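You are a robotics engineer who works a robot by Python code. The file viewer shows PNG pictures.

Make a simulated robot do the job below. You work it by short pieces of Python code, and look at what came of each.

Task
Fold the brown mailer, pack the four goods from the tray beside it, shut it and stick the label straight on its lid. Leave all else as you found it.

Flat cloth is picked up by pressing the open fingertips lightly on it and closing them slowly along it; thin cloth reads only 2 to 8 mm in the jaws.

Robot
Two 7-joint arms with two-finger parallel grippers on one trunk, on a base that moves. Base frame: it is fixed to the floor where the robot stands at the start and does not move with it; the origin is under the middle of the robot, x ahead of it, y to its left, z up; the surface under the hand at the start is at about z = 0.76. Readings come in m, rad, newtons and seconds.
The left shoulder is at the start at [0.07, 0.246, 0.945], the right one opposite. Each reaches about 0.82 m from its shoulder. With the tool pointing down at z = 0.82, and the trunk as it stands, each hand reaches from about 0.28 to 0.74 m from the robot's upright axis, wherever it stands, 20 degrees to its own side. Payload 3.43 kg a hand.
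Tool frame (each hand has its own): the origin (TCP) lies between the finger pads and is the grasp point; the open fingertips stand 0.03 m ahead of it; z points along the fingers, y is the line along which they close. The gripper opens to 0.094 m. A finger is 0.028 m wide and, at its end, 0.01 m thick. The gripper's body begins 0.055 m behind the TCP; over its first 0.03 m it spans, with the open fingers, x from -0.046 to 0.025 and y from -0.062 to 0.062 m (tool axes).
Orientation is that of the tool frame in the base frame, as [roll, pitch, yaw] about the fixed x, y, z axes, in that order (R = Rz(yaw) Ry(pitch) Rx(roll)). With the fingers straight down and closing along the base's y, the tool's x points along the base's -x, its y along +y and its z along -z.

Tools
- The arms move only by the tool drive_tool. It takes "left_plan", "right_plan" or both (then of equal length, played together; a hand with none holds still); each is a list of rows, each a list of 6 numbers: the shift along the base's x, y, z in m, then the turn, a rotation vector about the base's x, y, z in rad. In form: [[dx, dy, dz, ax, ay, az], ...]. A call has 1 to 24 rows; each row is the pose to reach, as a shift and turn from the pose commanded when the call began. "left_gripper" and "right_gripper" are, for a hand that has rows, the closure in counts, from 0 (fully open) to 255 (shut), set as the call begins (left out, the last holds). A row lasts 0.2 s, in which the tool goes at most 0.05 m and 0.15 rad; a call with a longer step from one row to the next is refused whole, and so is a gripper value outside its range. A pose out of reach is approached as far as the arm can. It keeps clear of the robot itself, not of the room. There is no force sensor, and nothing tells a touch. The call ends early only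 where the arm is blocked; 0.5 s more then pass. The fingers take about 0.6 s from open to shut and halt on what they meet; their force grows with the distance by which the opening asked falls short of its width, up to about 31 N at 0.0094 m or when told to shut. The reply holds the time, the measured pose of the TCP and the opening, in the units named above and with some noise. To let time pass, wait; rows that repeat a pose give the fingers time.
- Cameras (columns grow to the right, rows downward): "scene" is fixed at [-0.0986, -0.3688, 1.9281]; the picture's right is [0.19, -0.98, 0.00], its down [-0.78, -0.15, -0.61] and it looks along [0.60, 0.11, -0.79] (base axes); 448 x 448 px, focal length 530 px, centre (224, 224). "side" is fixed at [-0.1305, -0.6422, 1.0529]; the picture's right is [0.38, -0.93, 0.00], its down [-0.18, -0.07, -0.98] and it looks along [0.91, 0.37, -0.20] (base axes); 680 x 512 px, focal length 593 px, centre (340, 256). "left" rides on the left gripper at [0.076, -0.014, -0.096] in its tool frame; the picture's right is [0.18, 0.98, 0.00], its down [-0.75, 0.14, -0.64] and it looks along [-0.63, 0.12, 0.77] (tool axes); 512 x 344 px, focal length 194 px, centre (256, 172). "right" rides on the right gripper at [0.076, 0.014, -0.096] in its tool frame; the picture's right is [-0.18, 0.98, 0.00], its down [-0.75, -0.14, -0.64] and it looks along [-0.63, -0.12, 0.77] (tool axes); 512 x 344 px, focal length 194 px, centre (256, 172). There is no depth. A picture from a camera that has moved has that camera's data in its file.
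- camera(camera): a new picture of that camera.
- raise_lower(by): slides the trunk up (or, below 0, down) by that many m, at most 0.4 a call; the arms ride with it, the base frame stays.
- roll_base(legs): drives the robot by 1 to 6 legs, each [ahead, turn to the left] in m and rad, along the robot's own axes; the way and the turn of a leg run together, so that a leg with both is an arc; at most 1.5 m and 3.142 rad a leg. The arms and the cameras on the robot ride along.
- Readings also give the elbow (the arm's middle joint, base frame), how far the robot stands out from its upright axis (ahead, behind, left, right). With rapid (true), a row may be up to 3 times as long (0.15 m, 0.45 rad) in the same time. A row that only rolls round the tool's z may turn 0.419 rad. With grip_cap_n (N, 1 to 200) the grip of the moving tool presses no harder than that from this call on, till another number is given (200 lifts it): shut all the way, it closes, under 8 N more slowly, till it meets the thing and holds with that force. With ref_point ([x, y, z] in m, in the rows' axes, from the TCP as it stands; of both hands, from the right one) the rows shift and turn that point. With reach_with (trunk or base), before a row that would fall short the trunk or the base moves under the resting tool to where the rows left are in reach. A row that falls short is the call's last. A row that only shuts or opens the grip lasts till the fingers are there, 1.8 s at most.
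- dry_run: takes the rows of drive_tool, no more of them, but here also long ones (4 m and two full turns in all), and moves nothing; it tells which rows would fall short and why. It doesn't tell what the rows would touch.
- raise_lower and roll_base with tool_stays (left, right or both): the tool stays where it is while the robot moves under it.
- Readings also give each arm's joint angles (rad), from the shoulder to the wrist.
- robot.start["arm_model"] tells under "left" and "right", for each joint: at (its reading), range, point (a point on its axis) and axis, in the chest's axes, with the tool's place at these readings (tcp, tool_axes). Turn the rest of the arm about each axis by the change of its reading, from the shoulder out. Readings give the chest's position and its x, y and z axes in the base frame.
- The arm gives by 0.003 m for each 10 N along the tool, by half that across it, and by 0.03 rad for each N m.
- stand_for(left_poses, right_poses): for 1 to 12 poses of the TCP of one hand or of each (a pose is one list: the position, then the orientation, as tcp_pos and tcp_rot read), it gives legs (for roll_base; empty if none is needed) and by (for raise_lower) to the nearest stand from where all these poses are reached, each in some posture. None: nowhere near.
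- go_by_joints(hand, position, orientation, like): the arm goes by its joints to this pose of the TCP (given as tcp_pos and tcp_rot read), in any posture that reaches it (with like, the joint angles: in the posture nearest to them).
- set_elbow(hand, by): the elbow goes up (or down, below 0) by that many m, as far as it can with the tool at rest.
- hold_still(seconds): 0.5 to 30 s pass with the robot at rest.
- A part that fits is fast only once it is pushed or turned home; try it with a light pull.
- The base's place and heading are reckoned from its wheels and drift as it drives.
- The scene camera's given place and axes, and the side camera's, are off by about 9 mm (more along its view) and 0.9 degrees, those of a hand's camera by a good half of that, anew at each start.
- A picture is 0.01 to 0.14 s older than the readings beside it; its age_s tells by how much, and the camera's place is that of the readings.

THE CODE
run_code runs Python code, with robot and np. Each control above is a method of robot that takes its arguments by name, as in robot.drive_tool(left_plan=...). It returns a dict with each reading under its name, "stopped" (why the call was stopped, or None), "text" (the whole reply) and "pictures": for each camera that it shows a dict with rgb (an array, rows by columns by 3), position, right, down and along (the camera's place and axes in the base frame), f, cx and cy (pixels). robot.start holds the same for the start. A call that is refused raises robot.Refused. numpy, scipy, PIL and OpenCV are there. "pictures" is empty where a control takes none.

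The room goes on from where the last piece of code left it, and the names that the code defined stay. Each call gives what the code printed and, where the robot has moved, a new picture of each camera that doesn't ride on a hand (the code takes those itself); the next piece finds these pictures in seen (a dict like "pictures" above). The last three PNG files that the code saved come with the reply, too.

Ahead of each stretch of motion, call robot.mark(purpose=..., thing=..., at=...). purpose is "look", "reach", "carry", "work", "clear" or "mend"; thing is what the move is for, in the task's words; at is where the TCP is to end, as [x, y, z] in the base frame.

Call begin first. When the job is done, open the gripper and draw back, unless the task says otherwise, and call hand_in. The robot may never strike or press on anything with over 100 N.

Request:
begin()

```text
The code runs in /workdir/runs/start0.
time_s: 0.0
left_tcp_pos: [0.4915, 0.2518, 0.9168]
left_tcp_rot: [-3.141, 0.001, 3.141]
left_width: 0.0941
left_joint angles: [2.878, 0.056, 0.026, 1.731, 0.316, -1.356, 0.422]
left_elbow: [0.1704, 0.2617, 1.2156]
right_tcp_pos: [0.3755, -0.1973, 0.9775]
right_tcp_rot: [-3.139, 0.002, -3.141]
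right_width: 0.0941
right_joint angles: [2.96, 0.75, 0.71, 2.035, -0.099, -1.836, 1.4]
right_elbow: [0.1332, -0.4318, 1.1629]
trunk travel left (down, up): [-0.525, 0.315]
robot x, y, heading: [-0.0013, 0.0016, 0.002]
stands out: [0.546, 0.272, 0.314, 0.508]
chest position: [-0.0005, -0.0005, 0.9442]
chest axes: [[1.0, 0.0, -0.0001], [0.0, 1.0, 0.0], [0.0001, 0.0, 1.0]]
at 0 s; pictures: scene, side
```

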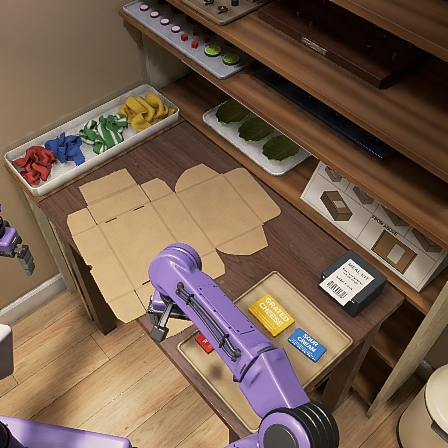

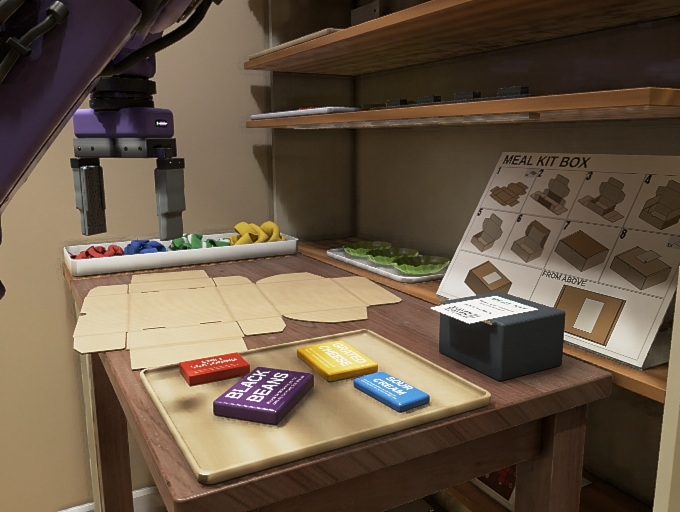

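```python
from PIL import Image
import json
print(robot.start.keys())
print(robot.start['arm_model'])
P={}
for c in ['scene','side','left','right']:
    r=robot.camera(camera=c)
    p=r['pictures'][c]; P[c]=p
    print(c,{k:v for k,v in p.items() if k!='rgb'})
    Image.fromarray(p['rgb']).save(f'{c}0.png')
def up(p,name,box=None,s=3):
    im=Image.fromarray(p['rgb'])
    if box: im=im.crop(box)
    im=im.resize((int(im.width*s),int(im.height*s)),Image.LANCZOS); im.save(name)
up(P['left'],'a.png',s=2);up(P['right'],'b.png',s=2);up(P['side'],'c.png',(430,140,680,380),5)
```

```text
dict_keys(['stopped', 'text', 'time_s', 'left_tcp_pos', 'left_tcp_rot', 'left_width', 'left_joint angles', 'left_elbow', 'right_tcp_pos', 'right_tcp_rot', 'right_width', 'right_joint angles', 'right_elbow', 'trunk travel left (down, up)', 'robot x, y, heading', 'stands out', 'chest position', 'chest axes', 'pictures', 'arm_model'])
{'left': {'at': [2.87735, 0.05637, 0.0267, 1.73067, 0.31556, -1.35647, 0.42185], 'range': [[-1.15192, 2.96706], [-0.40143, 2.56563], [-2.56563, 2.56563], [0.03491, 2.51327], [-2.86234, 2.86234], [-2.86234, 2.86234], [-3.00197, 3.00197]], 'point': [[0.0699, 0.1771, 0.0001], [0.0699, 0.2463, 0.0001], [0.0925, 0.2512, 0.0838], [0.174, 0.2619, 0.2714], [0.2837, 0.2596, 0.2546], [0.4911, 0.2516, 0.1614], [0.4911, 0.2516, 0.1064]], 'axis': [[0.0, -1.0, 0.0], [-0.9653, 0.0, 0.261], [-0.2606, -0.0564, -0.9638], [0.0111, 0.998, -0.0614], [-0.9116, 0.0354, 0.4096], [-0.3547, -0.79, 0.5001], [-0.0001, -0.0001, 1.0]], 'slides': [False, False, False, False, False, False, False], 'tcp': [0.4911, 0.2516, -0.0286], 'tool_axes': [[-1.0, 0.0001, -0.0001], [0.0001, 1.0, 0.0001], [0.0001, 0.0001, -1.0]]}, 'right': {'at': [2.96008, 0.75102, 0.70948, 2.03418, -0.10001, -1.83644, 1.39906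], 'range': [[-1.15192, 2.96706], [-0.40143, 2.56563], [-2.56563, 2.56563], [0.03491, 2.51327], [-2.86234, 2.86234], [-2.86234, 2.86234], [-3.00197, 3.00197]], 'point': [[0.0699, -0.177, 0.0001], [0.0699, -0.2462, 0.0001], [0.0813, -0.3055, 0.0625], [0.1326, -0.4297, 0.2172], [0.2199, -0.3632, 0.2346], [0.3746, -0.197, 0.2226], [0.3747, -0.197, 0.1676]], 'axis': [[0.0, -1.0, 0.0], [0.9836, 0.0, -0.1804], [0.1319, -0.6824, 0.719], [-0.5474, 0.5546, 0.6267], [0.6803, 0.731, -0.0527], [0.854, -0.1465, -0.4992], [0.0012, -0.0001, -1.0]], 'slides': [False, False, False, False, False, False, False], 'tcp': [0.3748, -0.197, 0.0326], 'tool_axes': [[-1.0, -0.0018, -0.0011], [-0.0018, 1.0, -0.0001], [0.0012, -0.0001, -1.0]]}}
scene {'position': array([-0.0986, -0.3688,  1.9281]), 'right': array([ 0.1861, -0.9825,  0.    ]), 'down': array([-0.7794, -0.1477, -0.6089]), 'along': array([ 0.5983,  0.1133, -0.7932]), 'f': 530.5, 'cx': 224.0, 'cy': 224.0, 'age_s': 0.073}
side {'position': array([-0.1305, -0.6422,  1.0529]), 'right': array([ 0.3757, -0.9267,  0.    ]), 'down': array([-0.1842, -0.0747, -0.9801]), 'along': array([ 0.9082,  0.3682, -0.1987]), 'f': 593.3, 'cx': 340.0, 'cy': 256.0, 'age_s': 0.096}
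left {'position': array([0.4137, 0.2365, 1.0118]), 'right': array([-0.184 ,  0.9829,  0.0011]), 'down': array([0.7535, 0.1404, 0.6424]), 'along': array([ 0.6312,  0.119 , -0.7664]), 'f': 193.7, 'cx': 256.0, 'cy': 172.0, 'age_s': 0.027}
right {'position': array([ 0.2978, -0.1844,  1.074 ]), 'right': array([0.1823, 0.9832, 0.0018]), 'down': array([ 0.7524, -0.1407,  0.6436]), 'along': array([ 0.633 , -0.1159, -0.7654]), 'f': 193.7, 'cx': 256.0, 'cy': 172.0, 'age_s': 0.044}
at 0 s; pictures: a.png, b.png, c.png
```

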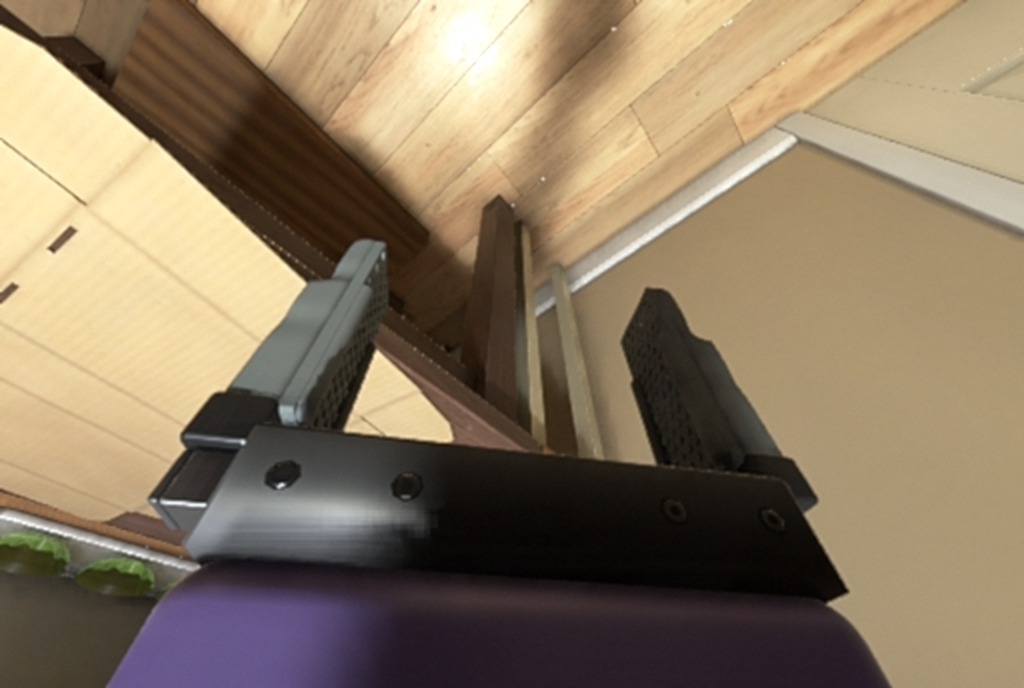

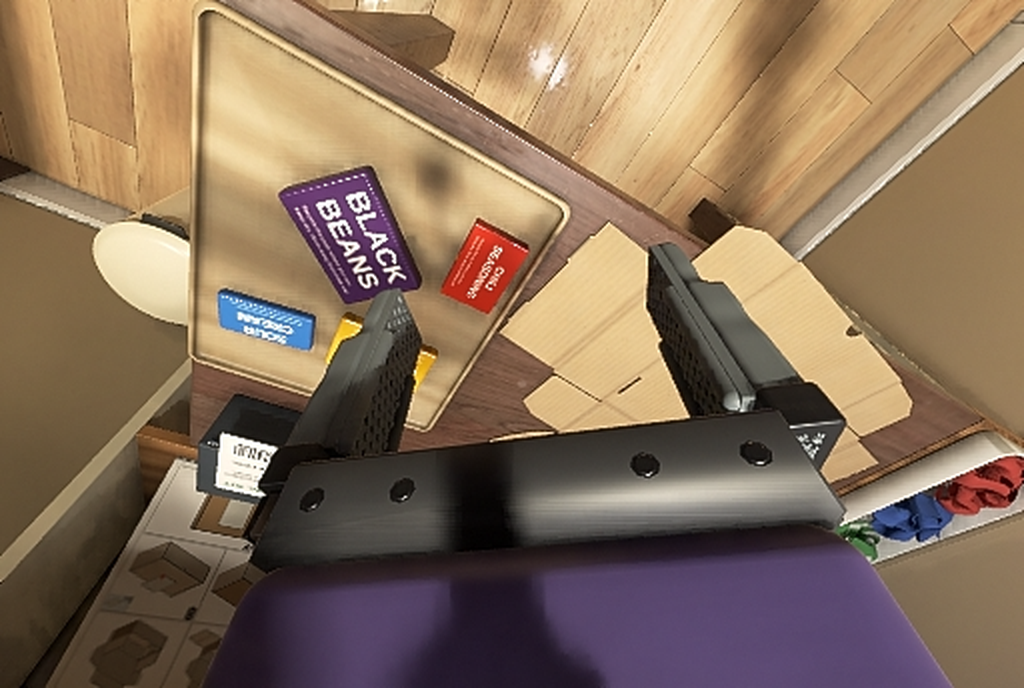

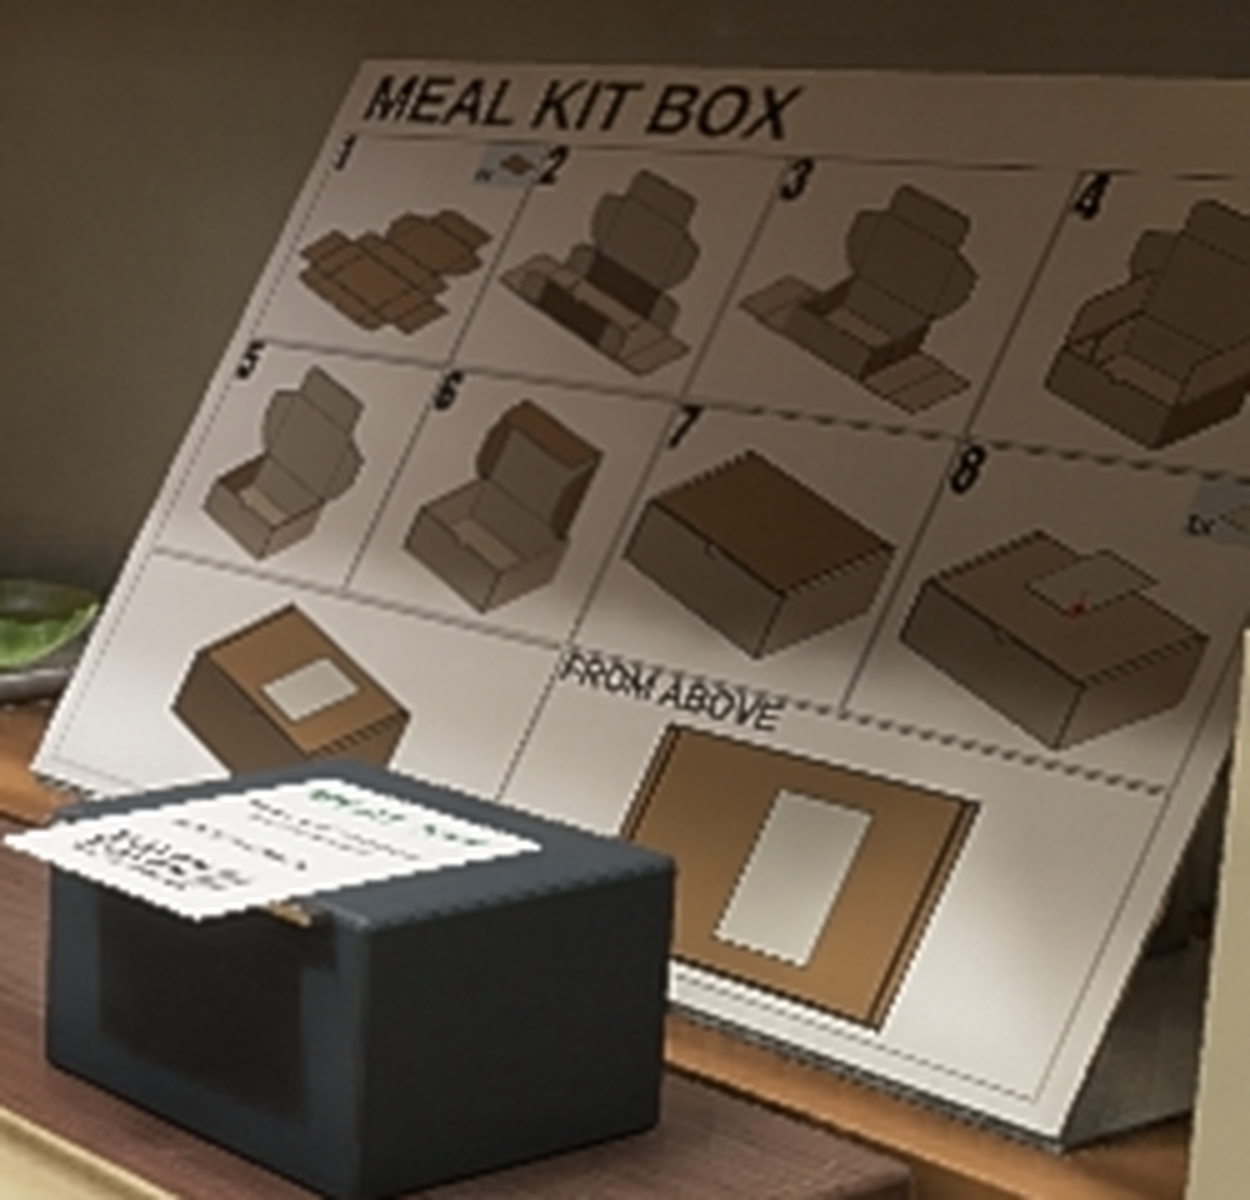

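```python
import cv2
def cam(c,n=1):
    acc=None
    for i in range(n):
        p=robot.camera(camera=c)['pictures'][c]
        acc=p['rgb'].astype(float) if acc is None else acc+p['rgb']
    p=dict(p); p['rgb']=np.clip(acc/n+.5,0,255).astype(np.uint8); return p
def proj(p,X):
    X=np.asarray(X,float); d=X-np.asarray(p['position'])
    z=d@p['along']; return np.stack([p['cx']+p['f']*(d@p['right'])/z, p['cy']+p['f']*(d@p['down'])/z],-1)
def ray(p,u,v):
    d=np.asarray(p['along'])+(u-p['cx'])/p['f']*np.asarray(p['right'])+(v-p['cy'])/p['f']*np.asarray(p['down']); return d/np.linalg.norm(d)
def onz(p,u,v,z):
    d=ray(p,u,v); o=np.asarray(p['position']); return o+d*(z-o[2])/d[2]
def tri(obs):
    A=np.zeros((3,3));b=np.zeros(3)
    for p,u,v in obs:
        d=ray(p,u,v);M=np.eye(3)-np.outer(d,d);A+=M;b+=M@p['position']
    X=np.linalg.solve(A,b); return X,[np.round(proj(p,X)-[u,v],1) for p,u,v in obs]
def ortho(p,x0,x1,y0,y1,z,res=0.001,grid=0.05):
    xs=np.arange(x1,x0,-res); ys=np.arange(y1,y0,-res)
    X,Y=np.meshgrid(xs,ys,indexing='ij'); uv=proj(p,np.stack([X,Y,np.full_like(X,z)],-1)).astype(np.float32)
    im=cv2.remap(p['rgb'],uv[...,0]-.5,uv[...,1]-.5,cv2.INTER_CUBIC)
    if grid:
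        for x in np.arange(np.ceil(x0/grid)*grid,x1,grid):
            r=int((x1-x)/res); cv2.line(im,(0,r),(12,r),(0,255,255),1); cv2.putText(im,f'{x:.2f}',(14,r+4),0,.4,(0,255,255),1)
        for y in np.arange(np.ceil(y0/grid)*grid,y1,grid):
            c=int((y1-y)/res); cv2.line(im,(c,0),(c,12),(0,255,255),1); cv2.putText(im,f'{y:.2f}',(c-15,24),0,.4,(0,255,255),1)
    return im
for c in P: P[c]=cam(c,8)
up(P['scene'],'a.png',(40,130,320,370),5)
up(P['side'],'b.png',(60,240,440,420),4)
Image.fromarray(ortho(P['scene'],0.1,1.1,-0.65,0.45,0.76)).save('c.png')
```

```text
at 0 s; pictures: a.png, b.png, c.png
```

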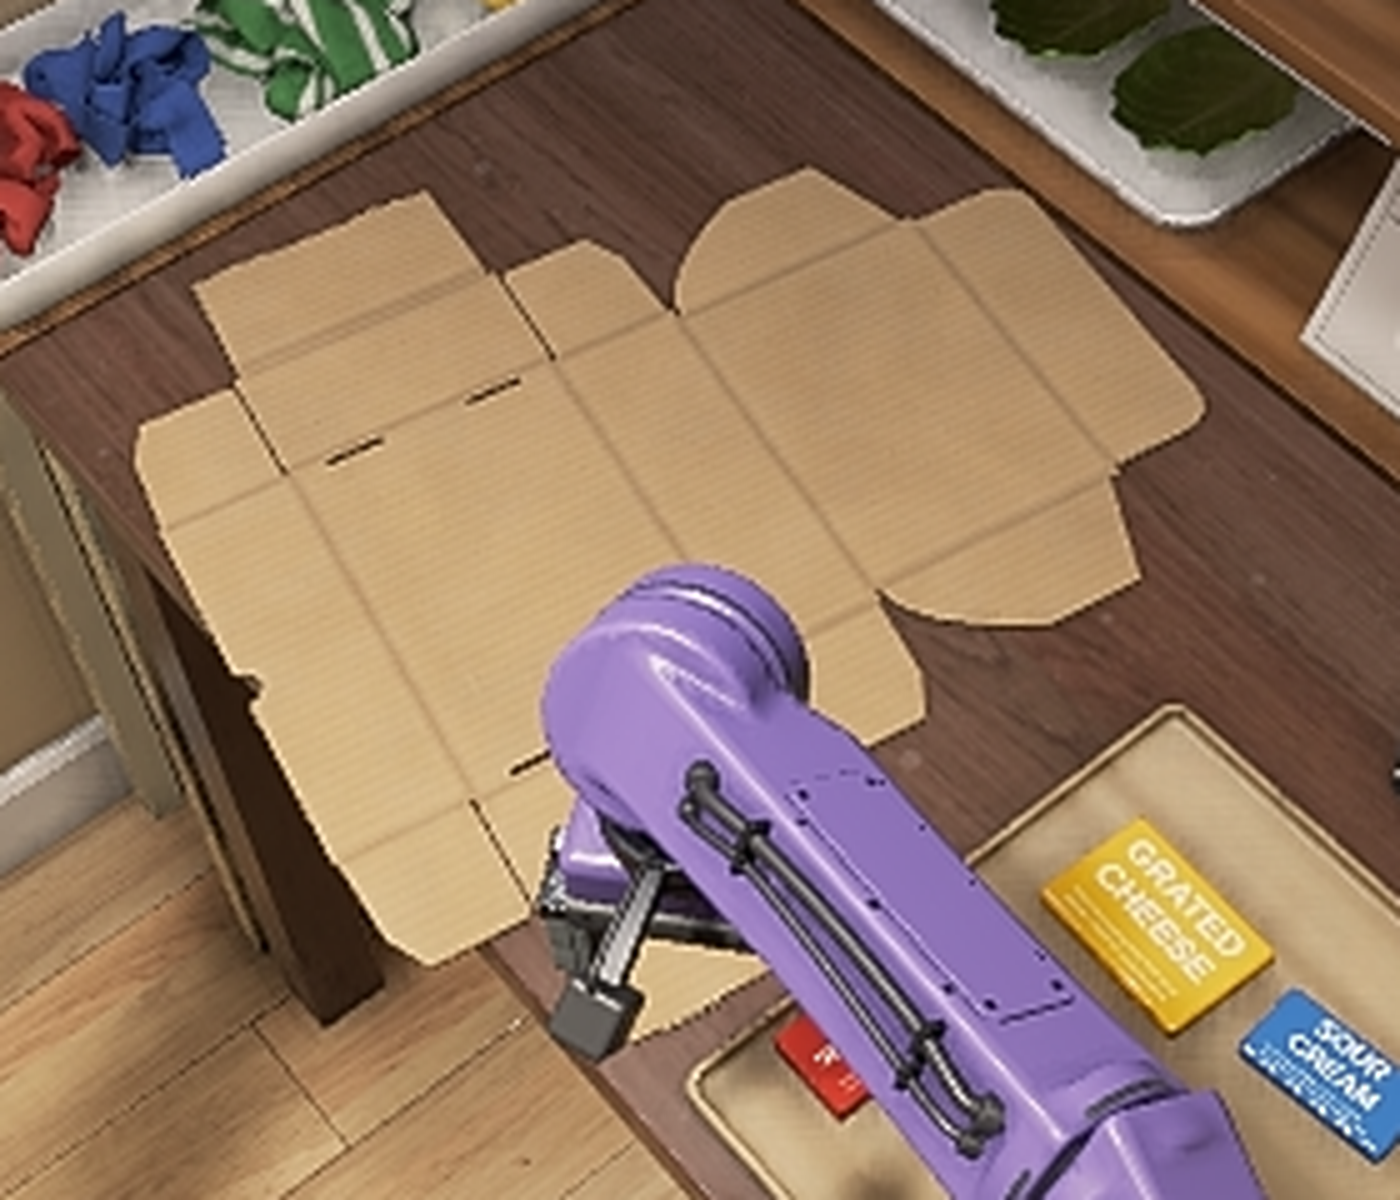

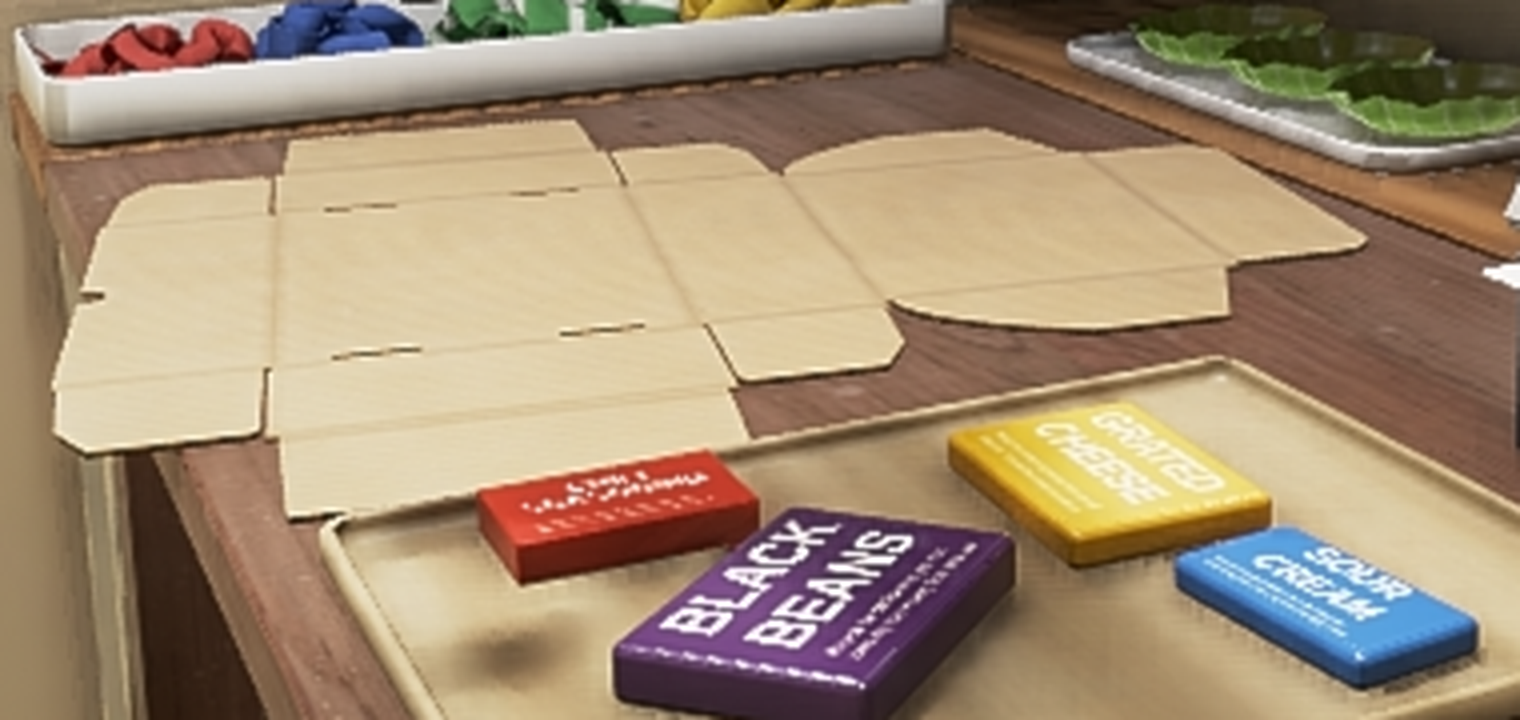

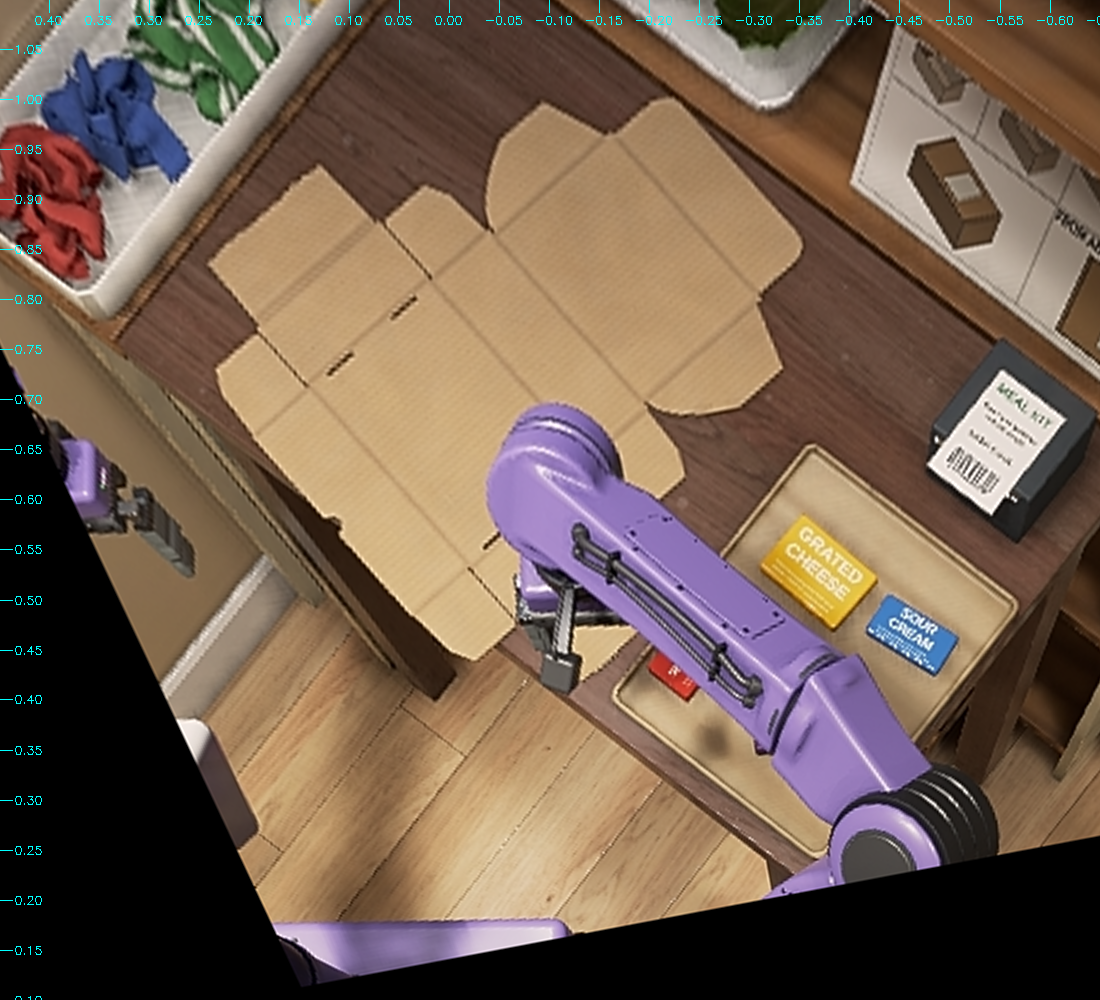

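```python
sc={'FL':(287,474),'BL':(555,360),'FR':(472,800),'HL':(678,312),'HR':(880,595),'TL':(915,222),'TR':(1115,472),'SLf':(195,287),'SLb':(428,190),'dR':(1140,577),'dL':(808,167)}
sd={'FL':(273,214),'BL':(626,186),'FR':(266,369),'BR':(706,324),'HL':(783,175),'HR':(888,300),'TL':(1085,152),'TR':(1230,265),'SLf':(290,142),'SLb':(577,121),'dR':(1229,313),'dL':(988,128)}
sc={k:(40+u/5,130+v/5) for k,(u,v) in sc.items()}; sd={k:(60+u/4,240+v/4) for k,(u,v) in sd.items()}
for k in sc:
    print(k,*tri([(P['scene'],*sc[k]),(P['side'],*sd[k])]))
up(P['right'],'a.png',(230,90,480,260),6)
up(P['left'],'b.png',(0,0,250,270),5)
up(P['side'],'c.png',(470,150,680,300),7)
```

```text
FL [0.71899641 0.13883743 0.76012515] [array([ 1.8, -1.2]), array([-3.1,  0.8])]
BL [0.82585837 0.01423511 0.76030594] [array([ 1.8, -1. ]), array([-2.9,  0.8])]
FR [ 0.5352594  -0.02155031  0.76236016] [array([ 1.4, -1. ]), array([-3. ,  0.8])]
HL [ 0.8739827  -0.04653067  0.7604388 ] [array([ 1.8, -0.9]), array([-2.8,  0.7])]
HR [ 0.6953333  -0.20062964  0.7644862 ] [array([ 1.5, -0.7]), array([-2.5,  0.7])]
TL [ 0.96798607 -0.17021121  0.76228846] [array([ 2.1, -0.8]), array([-3.2,  0.8])]
TR [ 0.80100685 -0.31193398  0.7631389 ] [array([ 1.3, -0.5]), array([-2.1,  0.5])]
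SLf [0.84264096 0.23742446 0.7588274 ] [array([ 2. , -1.2]), array([-3.2,  0.8])]
SLb [0.94342321 0.12567409 0.75852267] [array([ 2. , -1.1]), array([-3.1,  0.8])]
dR [ 0.73243637 -0.33548652  0.76421408] [array([ 1.4, -0.5]), array([-2.4,  0.6])]
dL [ 1.00207717 -0.09798282  0.76129734] [array([ 2.3, -1. ]), array([-3.3,  0.8])]
at 0 s; pictures: a.png, b.png, c.png
```

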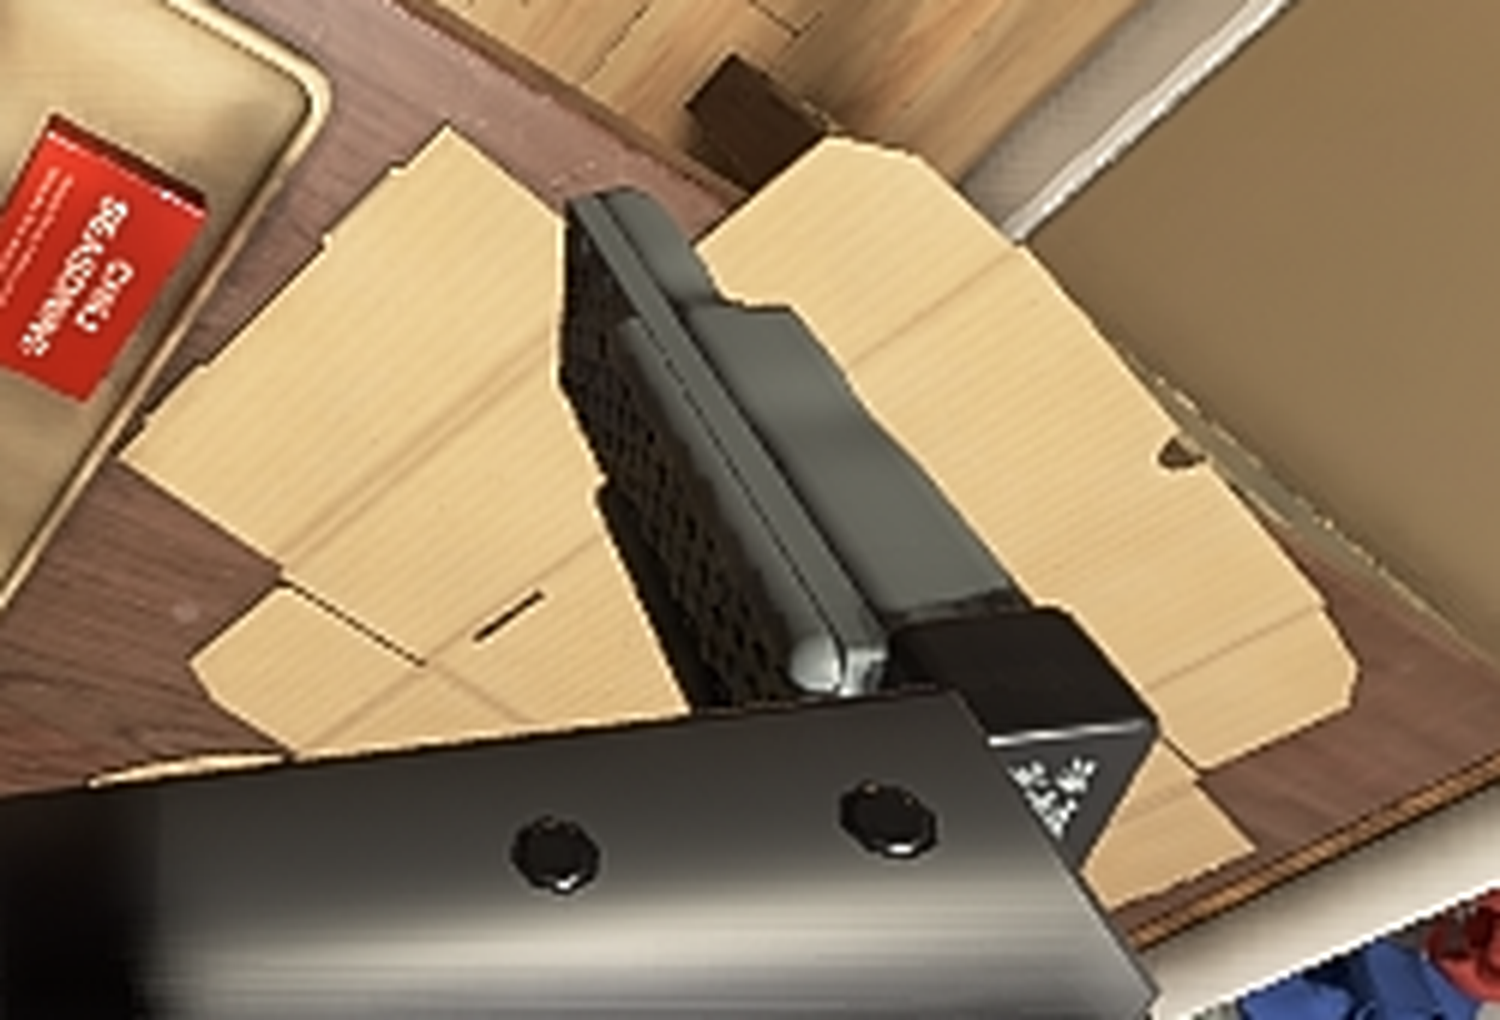

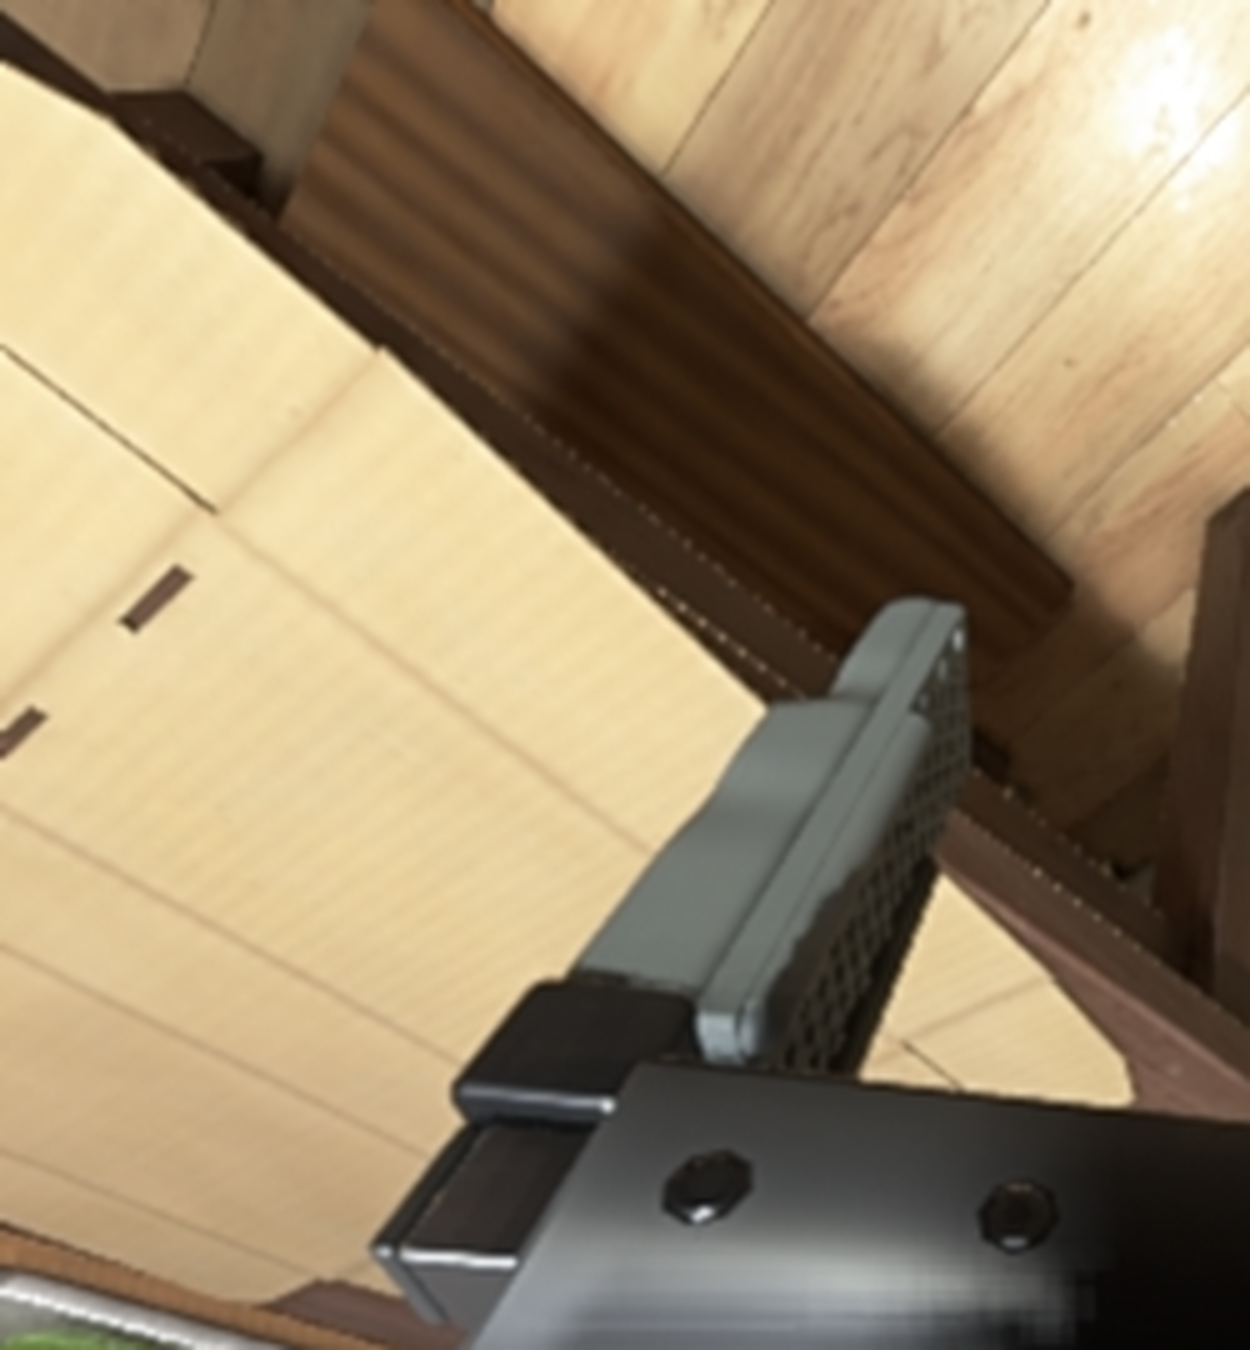

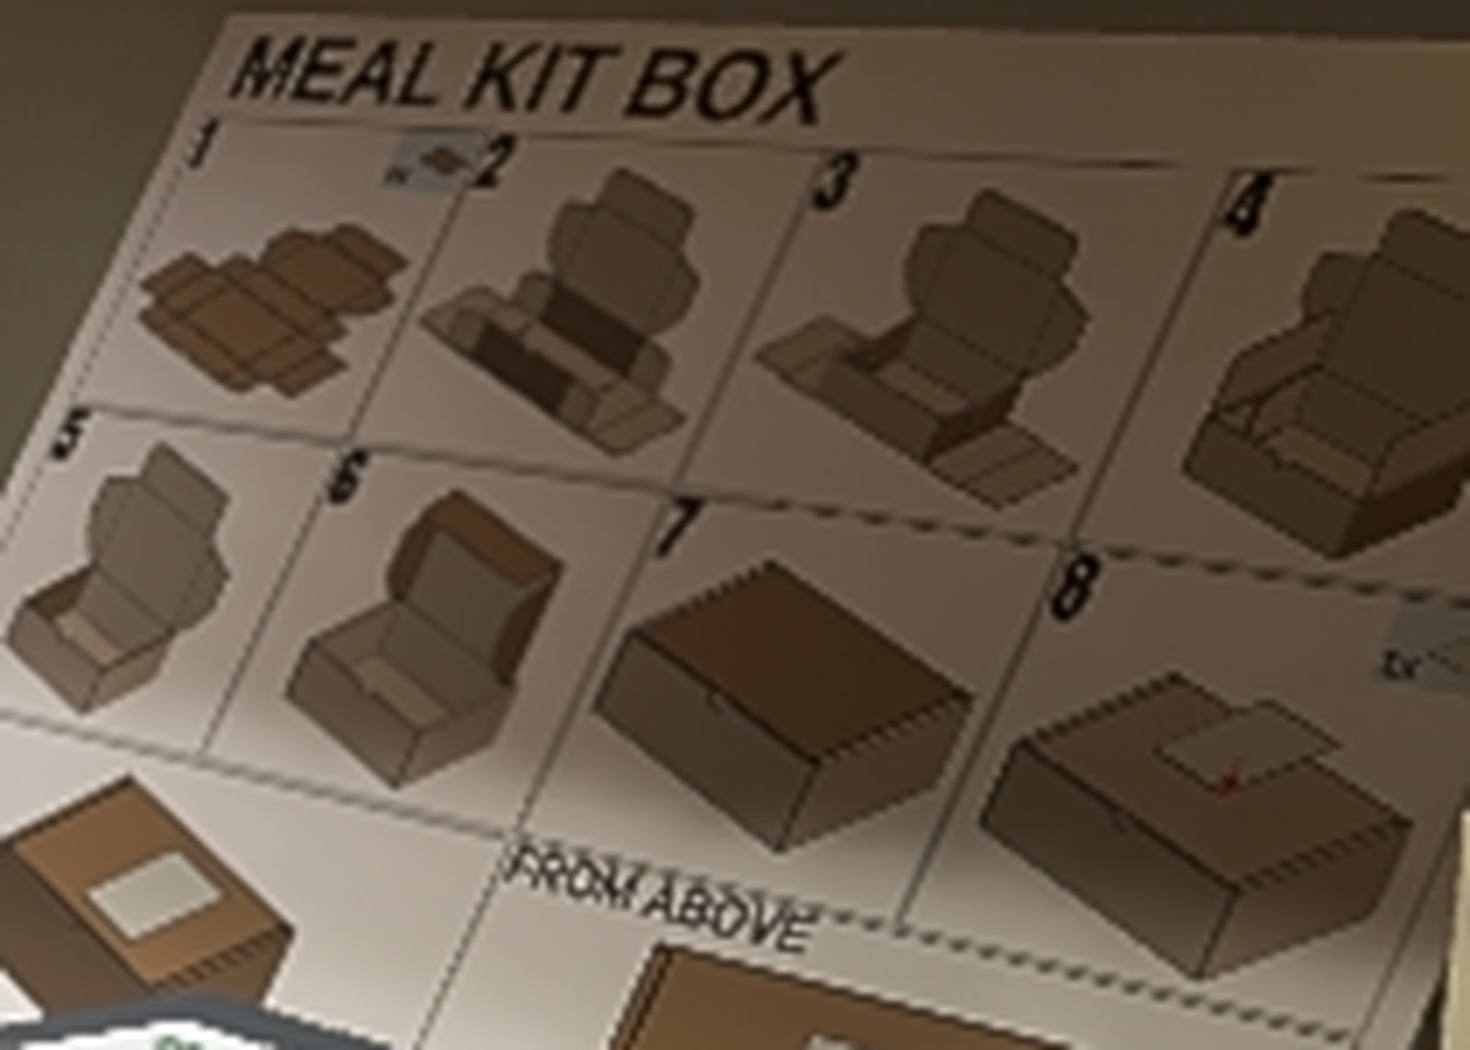

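```python
from scipy.optimize import least_squares
from scipy.spatial.transform import Rotation as Rot
def Z(d,o,s): return {k:(o[0]+u/s,o[1]+v/s) for k,(u,v) in d.items()}
sc.update(Z({'eFRt':(333,865),'eFR1':(380,935),'eFR2':(428,966),'eFLt':(165,530),'eFL1':(135,465),'eFL2':(140,428),'s1':(511,773),'eBR1':(924,680),'eBR2':(923,717)},(40,130),5))
sd.update(Z({'eFRt':(54,385),'eFR1':(55,432),'eFR2':(85,452),'s1':(332,358),'s2':(422,349),'s3':(560,334),'s4':(644,325),'SRf':(289,517),'eBR1':(904,342),'eBR2':(890,365)},(60,240),4))
rc=Z({'BR':(425,665),'SRb':(120,458),'SRf':(448,127),'s4':(477,640),'s3':(542,595),'eFR2':(830,138),'eFR1':(918,155),'eFRt':(1022,243),'eFLt':(1325,603),'eFL1':(1358,662),'eFL2':(1352,705),'SLf':(1255,848),'eBR2':(189,662),'eBR1':(212,702)},(230,90),6)
lc=Z({'FR':(216,513),'eFRt':(383,348),'s1':(186,570),'s2':(127,626),'s3':(40,712),'FL':(902,1042),'eFLt':(1050,975),'eFL1':(1128,1060),'eFR1':(110,120)},(0,0),5)
OB={'scene':sc,'side':sd,'right':rc,'left':lc}
names=sorted(set().union(*OB.values()))
def adj(p,d):
    q=dict(p); R=Rot.from_rotvec(d[3:]).as_matrix(); q['position']=p['position']+d[:3]
    for k in('right','down','along'): q[k]=R@p[k]
    return q
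X0=[]
for n in names:
    c=[c for c in OB if n in OB[c]][0]; X0.append(onz(P[c],*OB[c][n],0.762)[:2])
cs=list(OB)
def res(x):
    r=[];z=x[24];X=x[25:].reshape(-1,2)
    for i,c in enumerate(cs):
        d=x[6*i:6*i+6]; q=adj(P[c],d); s=1 if i<2 else .55
        r+=list(d[:3]/(0.006*s))+list(d[3:]/(0.009*s))
        for n,uv in OB[c].items(): r+=list((proj(q,[*X[names.index(n)],z])-uv)/0.4)
    return np.array(r)
s=least_squares(res,np.r_[np.zeros(24),0.762,np.ravel(X0)],loss='soft_l1')
x=s.x; print('z',x[24],'rms',np.sqrt(np.mean(s.fun**2)))
cov=np.linalg.inv(s.jac.T@s.jac); print('sd z',np.sqrt(cov[24,24]),np.sqrt(np.diag(cov))[25:29])
D={c:x[6*i:6*i+6] for i,c in enumerate(cs)}
for c in D: print(c,D[c].round(4))
F={n:x[25:].reshape(-1,2)[i] for i,n in enumerate(names)}
O=(F['FL']+F['FR']+F['BL']+F['BR'])/4
d=(F['TL']+F['TR']-F['FL']-F['FR']); th=np.arctan2(d[1],d[0]); print(O,np.degrees(th))
R2=np.array([[np.cos(th),-np.sin(th)],[np.sin(th),np.cos(th)]])
for n in names: print(n,((F[n]-O)@R2*1000).round(1))
def orthoF(p,O,th,u0,u1,v0,v1,z,res=0.0005,grid=0.02):
    us=np.arange(u1,u0,-res); vs=np.arange(v1,v0,-res)
    U,V=np.meshgrid(us,vs,indexing='ij'); c,s=np.cos(th),np.sin(th)
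    W=np.stack([O[0]+c*U-s*V,O[1]+s*U+c*V,np.full_like(U,z)],-1)
    uv=proj(p,W).astype(np.float32); uv[((W-p['position'])@p['along'])<0]=-10
    im=cv2.remap(p['rgb'],uv[...,0]-.5,uv[...,1]-.5,cv2.INTER_CUBIC)
    for a in np.arange(np.ceil(u0/grid)*grid,u1,grid):
        r=int(round((u1-a)/res)); cv2.line(im,(0,r),(12,r),(0,255,255),1); cv2.putText(im,f'{a*1000:.0f}',(14,r+4),0,.4,(0,255,255),1)
    for a in np.arange(np.ceil(v0/grid)*grid,v1,grid):
        k=int(round((v1-a)/res)); cv2.line(im,(k,0),(k,12),(0,255,255),1); cv2.putText(im,f'{a*1000:.0f}',(k-15,24),0,.35,(0,255,255),1)
    return im
zb=x[24]
Q={c:adj(P[c],D[c]) for c in P}
Image.fromarray(orthoF(Q['scene'],O,th,-0.22,0.46,-0.34,0.36,zb)).save('a.png')
Image.fromarray(orthoF(Q['right'],O,th,-0.22,0.26,-0.34,0.36,zb)).save('b.png')
```

```text
z 0.7628351271355537 rms 0.6387010473584257
sd z 0.0037768356222126205 [0.00529362 0.00320913 0.00430529 0.00271399]
scene [-0.0012  0.0022  0.0017  0.0037 -0.0123 -0.009 ]
side [ 0.006  -0.0008 -0.0039  0.0072 -0.0038  0.0012]
right [-0.0035  0.0005  0.0034  0.0014  0.0027  0.0027]
left [ 0.0016 -0.0009 -0.0023  0.0004 -0.     -0.0001]
[0.7006167  0.00269942] -49.22003646922005
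BL [ 82.6 122.5]
BR [  83.8 -122.2]
FL [-83.4 121.5]
FR [ -83.  -121.8]
HL [160.9 119.2]
HR [ 160.5 -117.1]
SLb [ 75.6 285.7]
SLf [-76.3 282.8]
SRb [  76.  -283.2]
SRf [ -74.2 -283.8]
TL [319.1 111.4]
TR [ 315.  -111.7]
dL [286.5 184.9]
dR [ 288.  -179.2]
eBR1 [ 153.3 -175.2]
eBR2 [ 141.8 -197.5]
eFL1 [-153.9  173.6]
eFL2 [-142.6  197.8]
eFLt [-157.6  120.8]
eFR1 [-152.8 -173. ]
eFR2 [-140.4 -197.8]
eFRt [-157.9 -121.7]
s1 [ -59.  -117.9]
s2 [ -26.1 -117.9]
s3 [  27.2 -117.6]
s4 [  60.1 -116.8]
at 0 s; pictures: a.png, b.png
```

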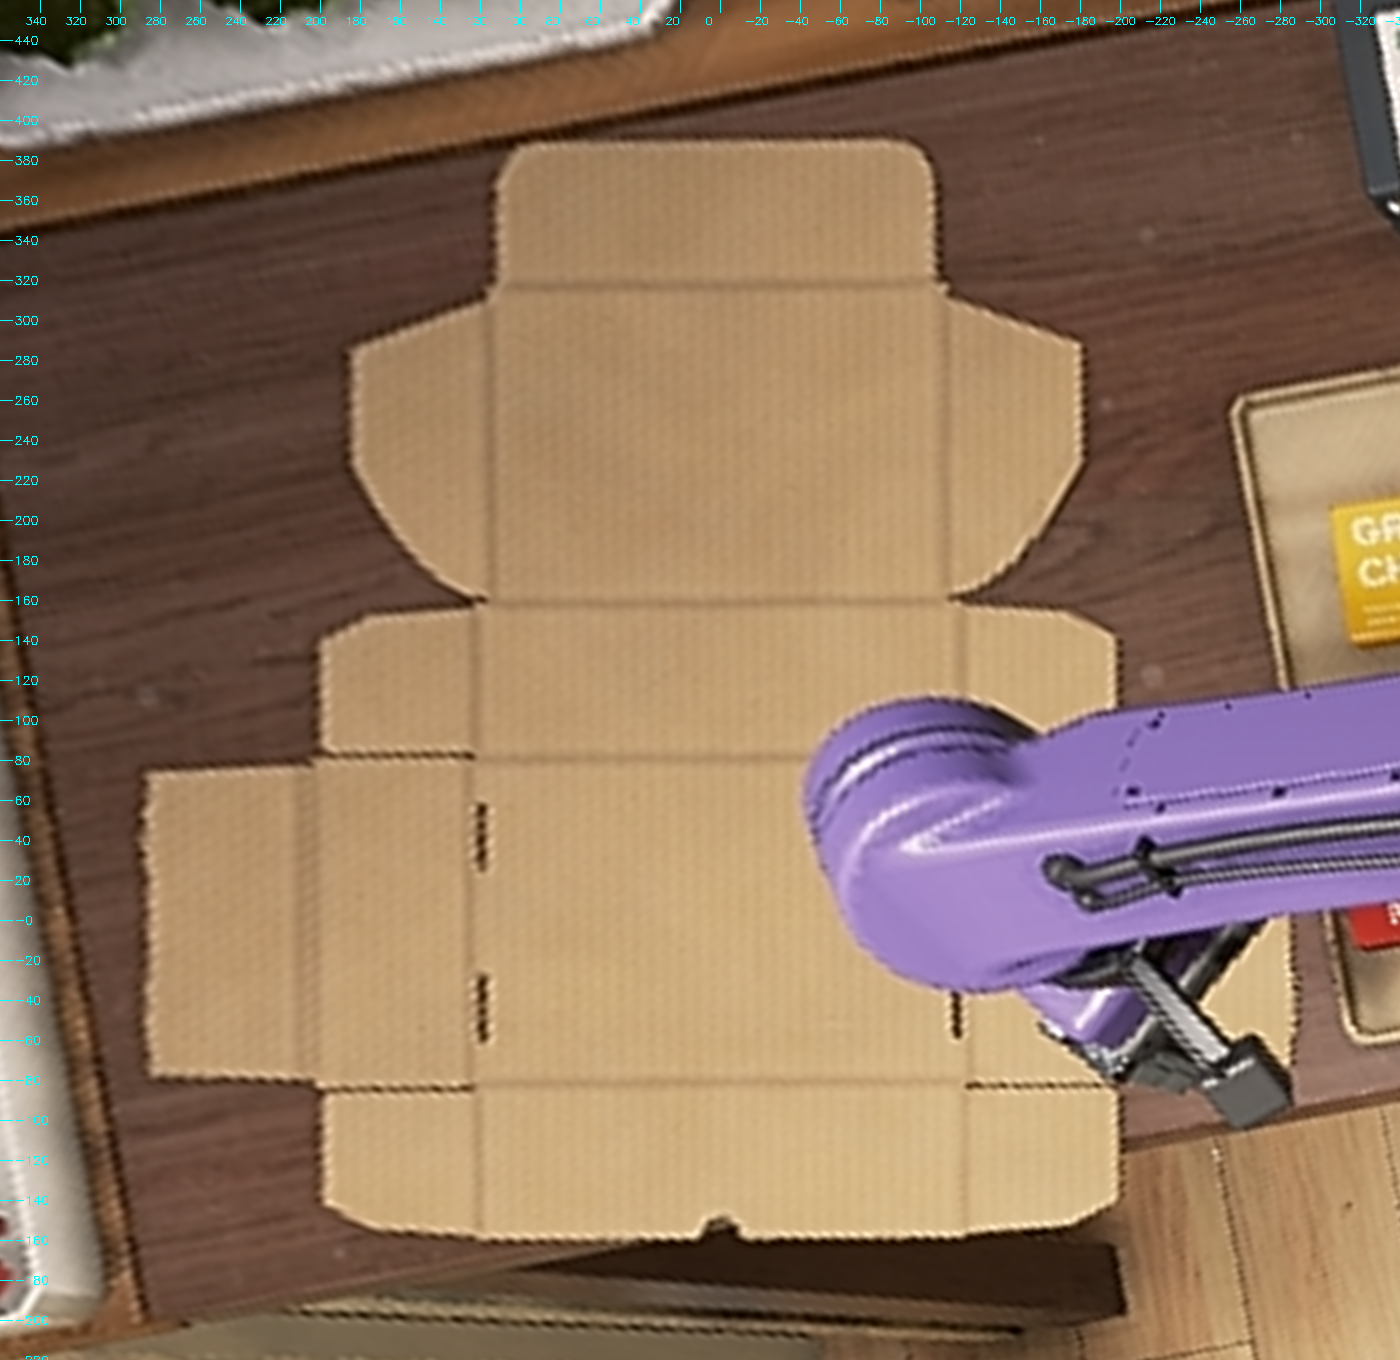

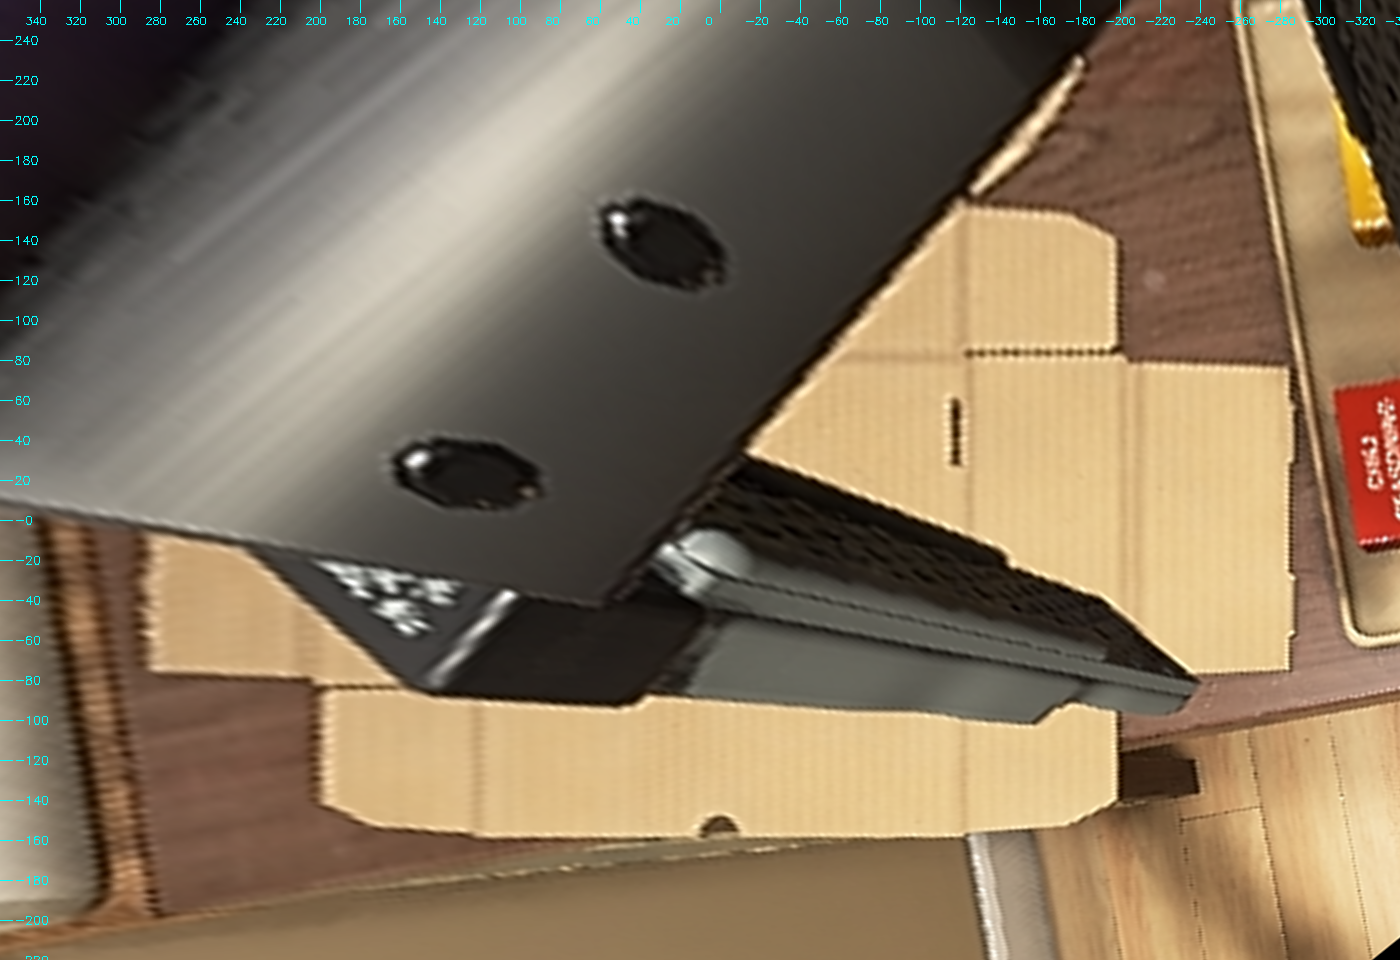

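```python
up(P['scene'],'a.png',None,3)
up(P['side'],'b.png',None,2)
Image.fromarray(orthoF(Q['scene'],O,np.radians(-36.8),-0.4,0.7,-0.8,0.6,zb-0.002,res=0.001,grid=0.05)).save('c.png')
```

```text
at 0 s; pictures: a.png, b.png, c.png
```

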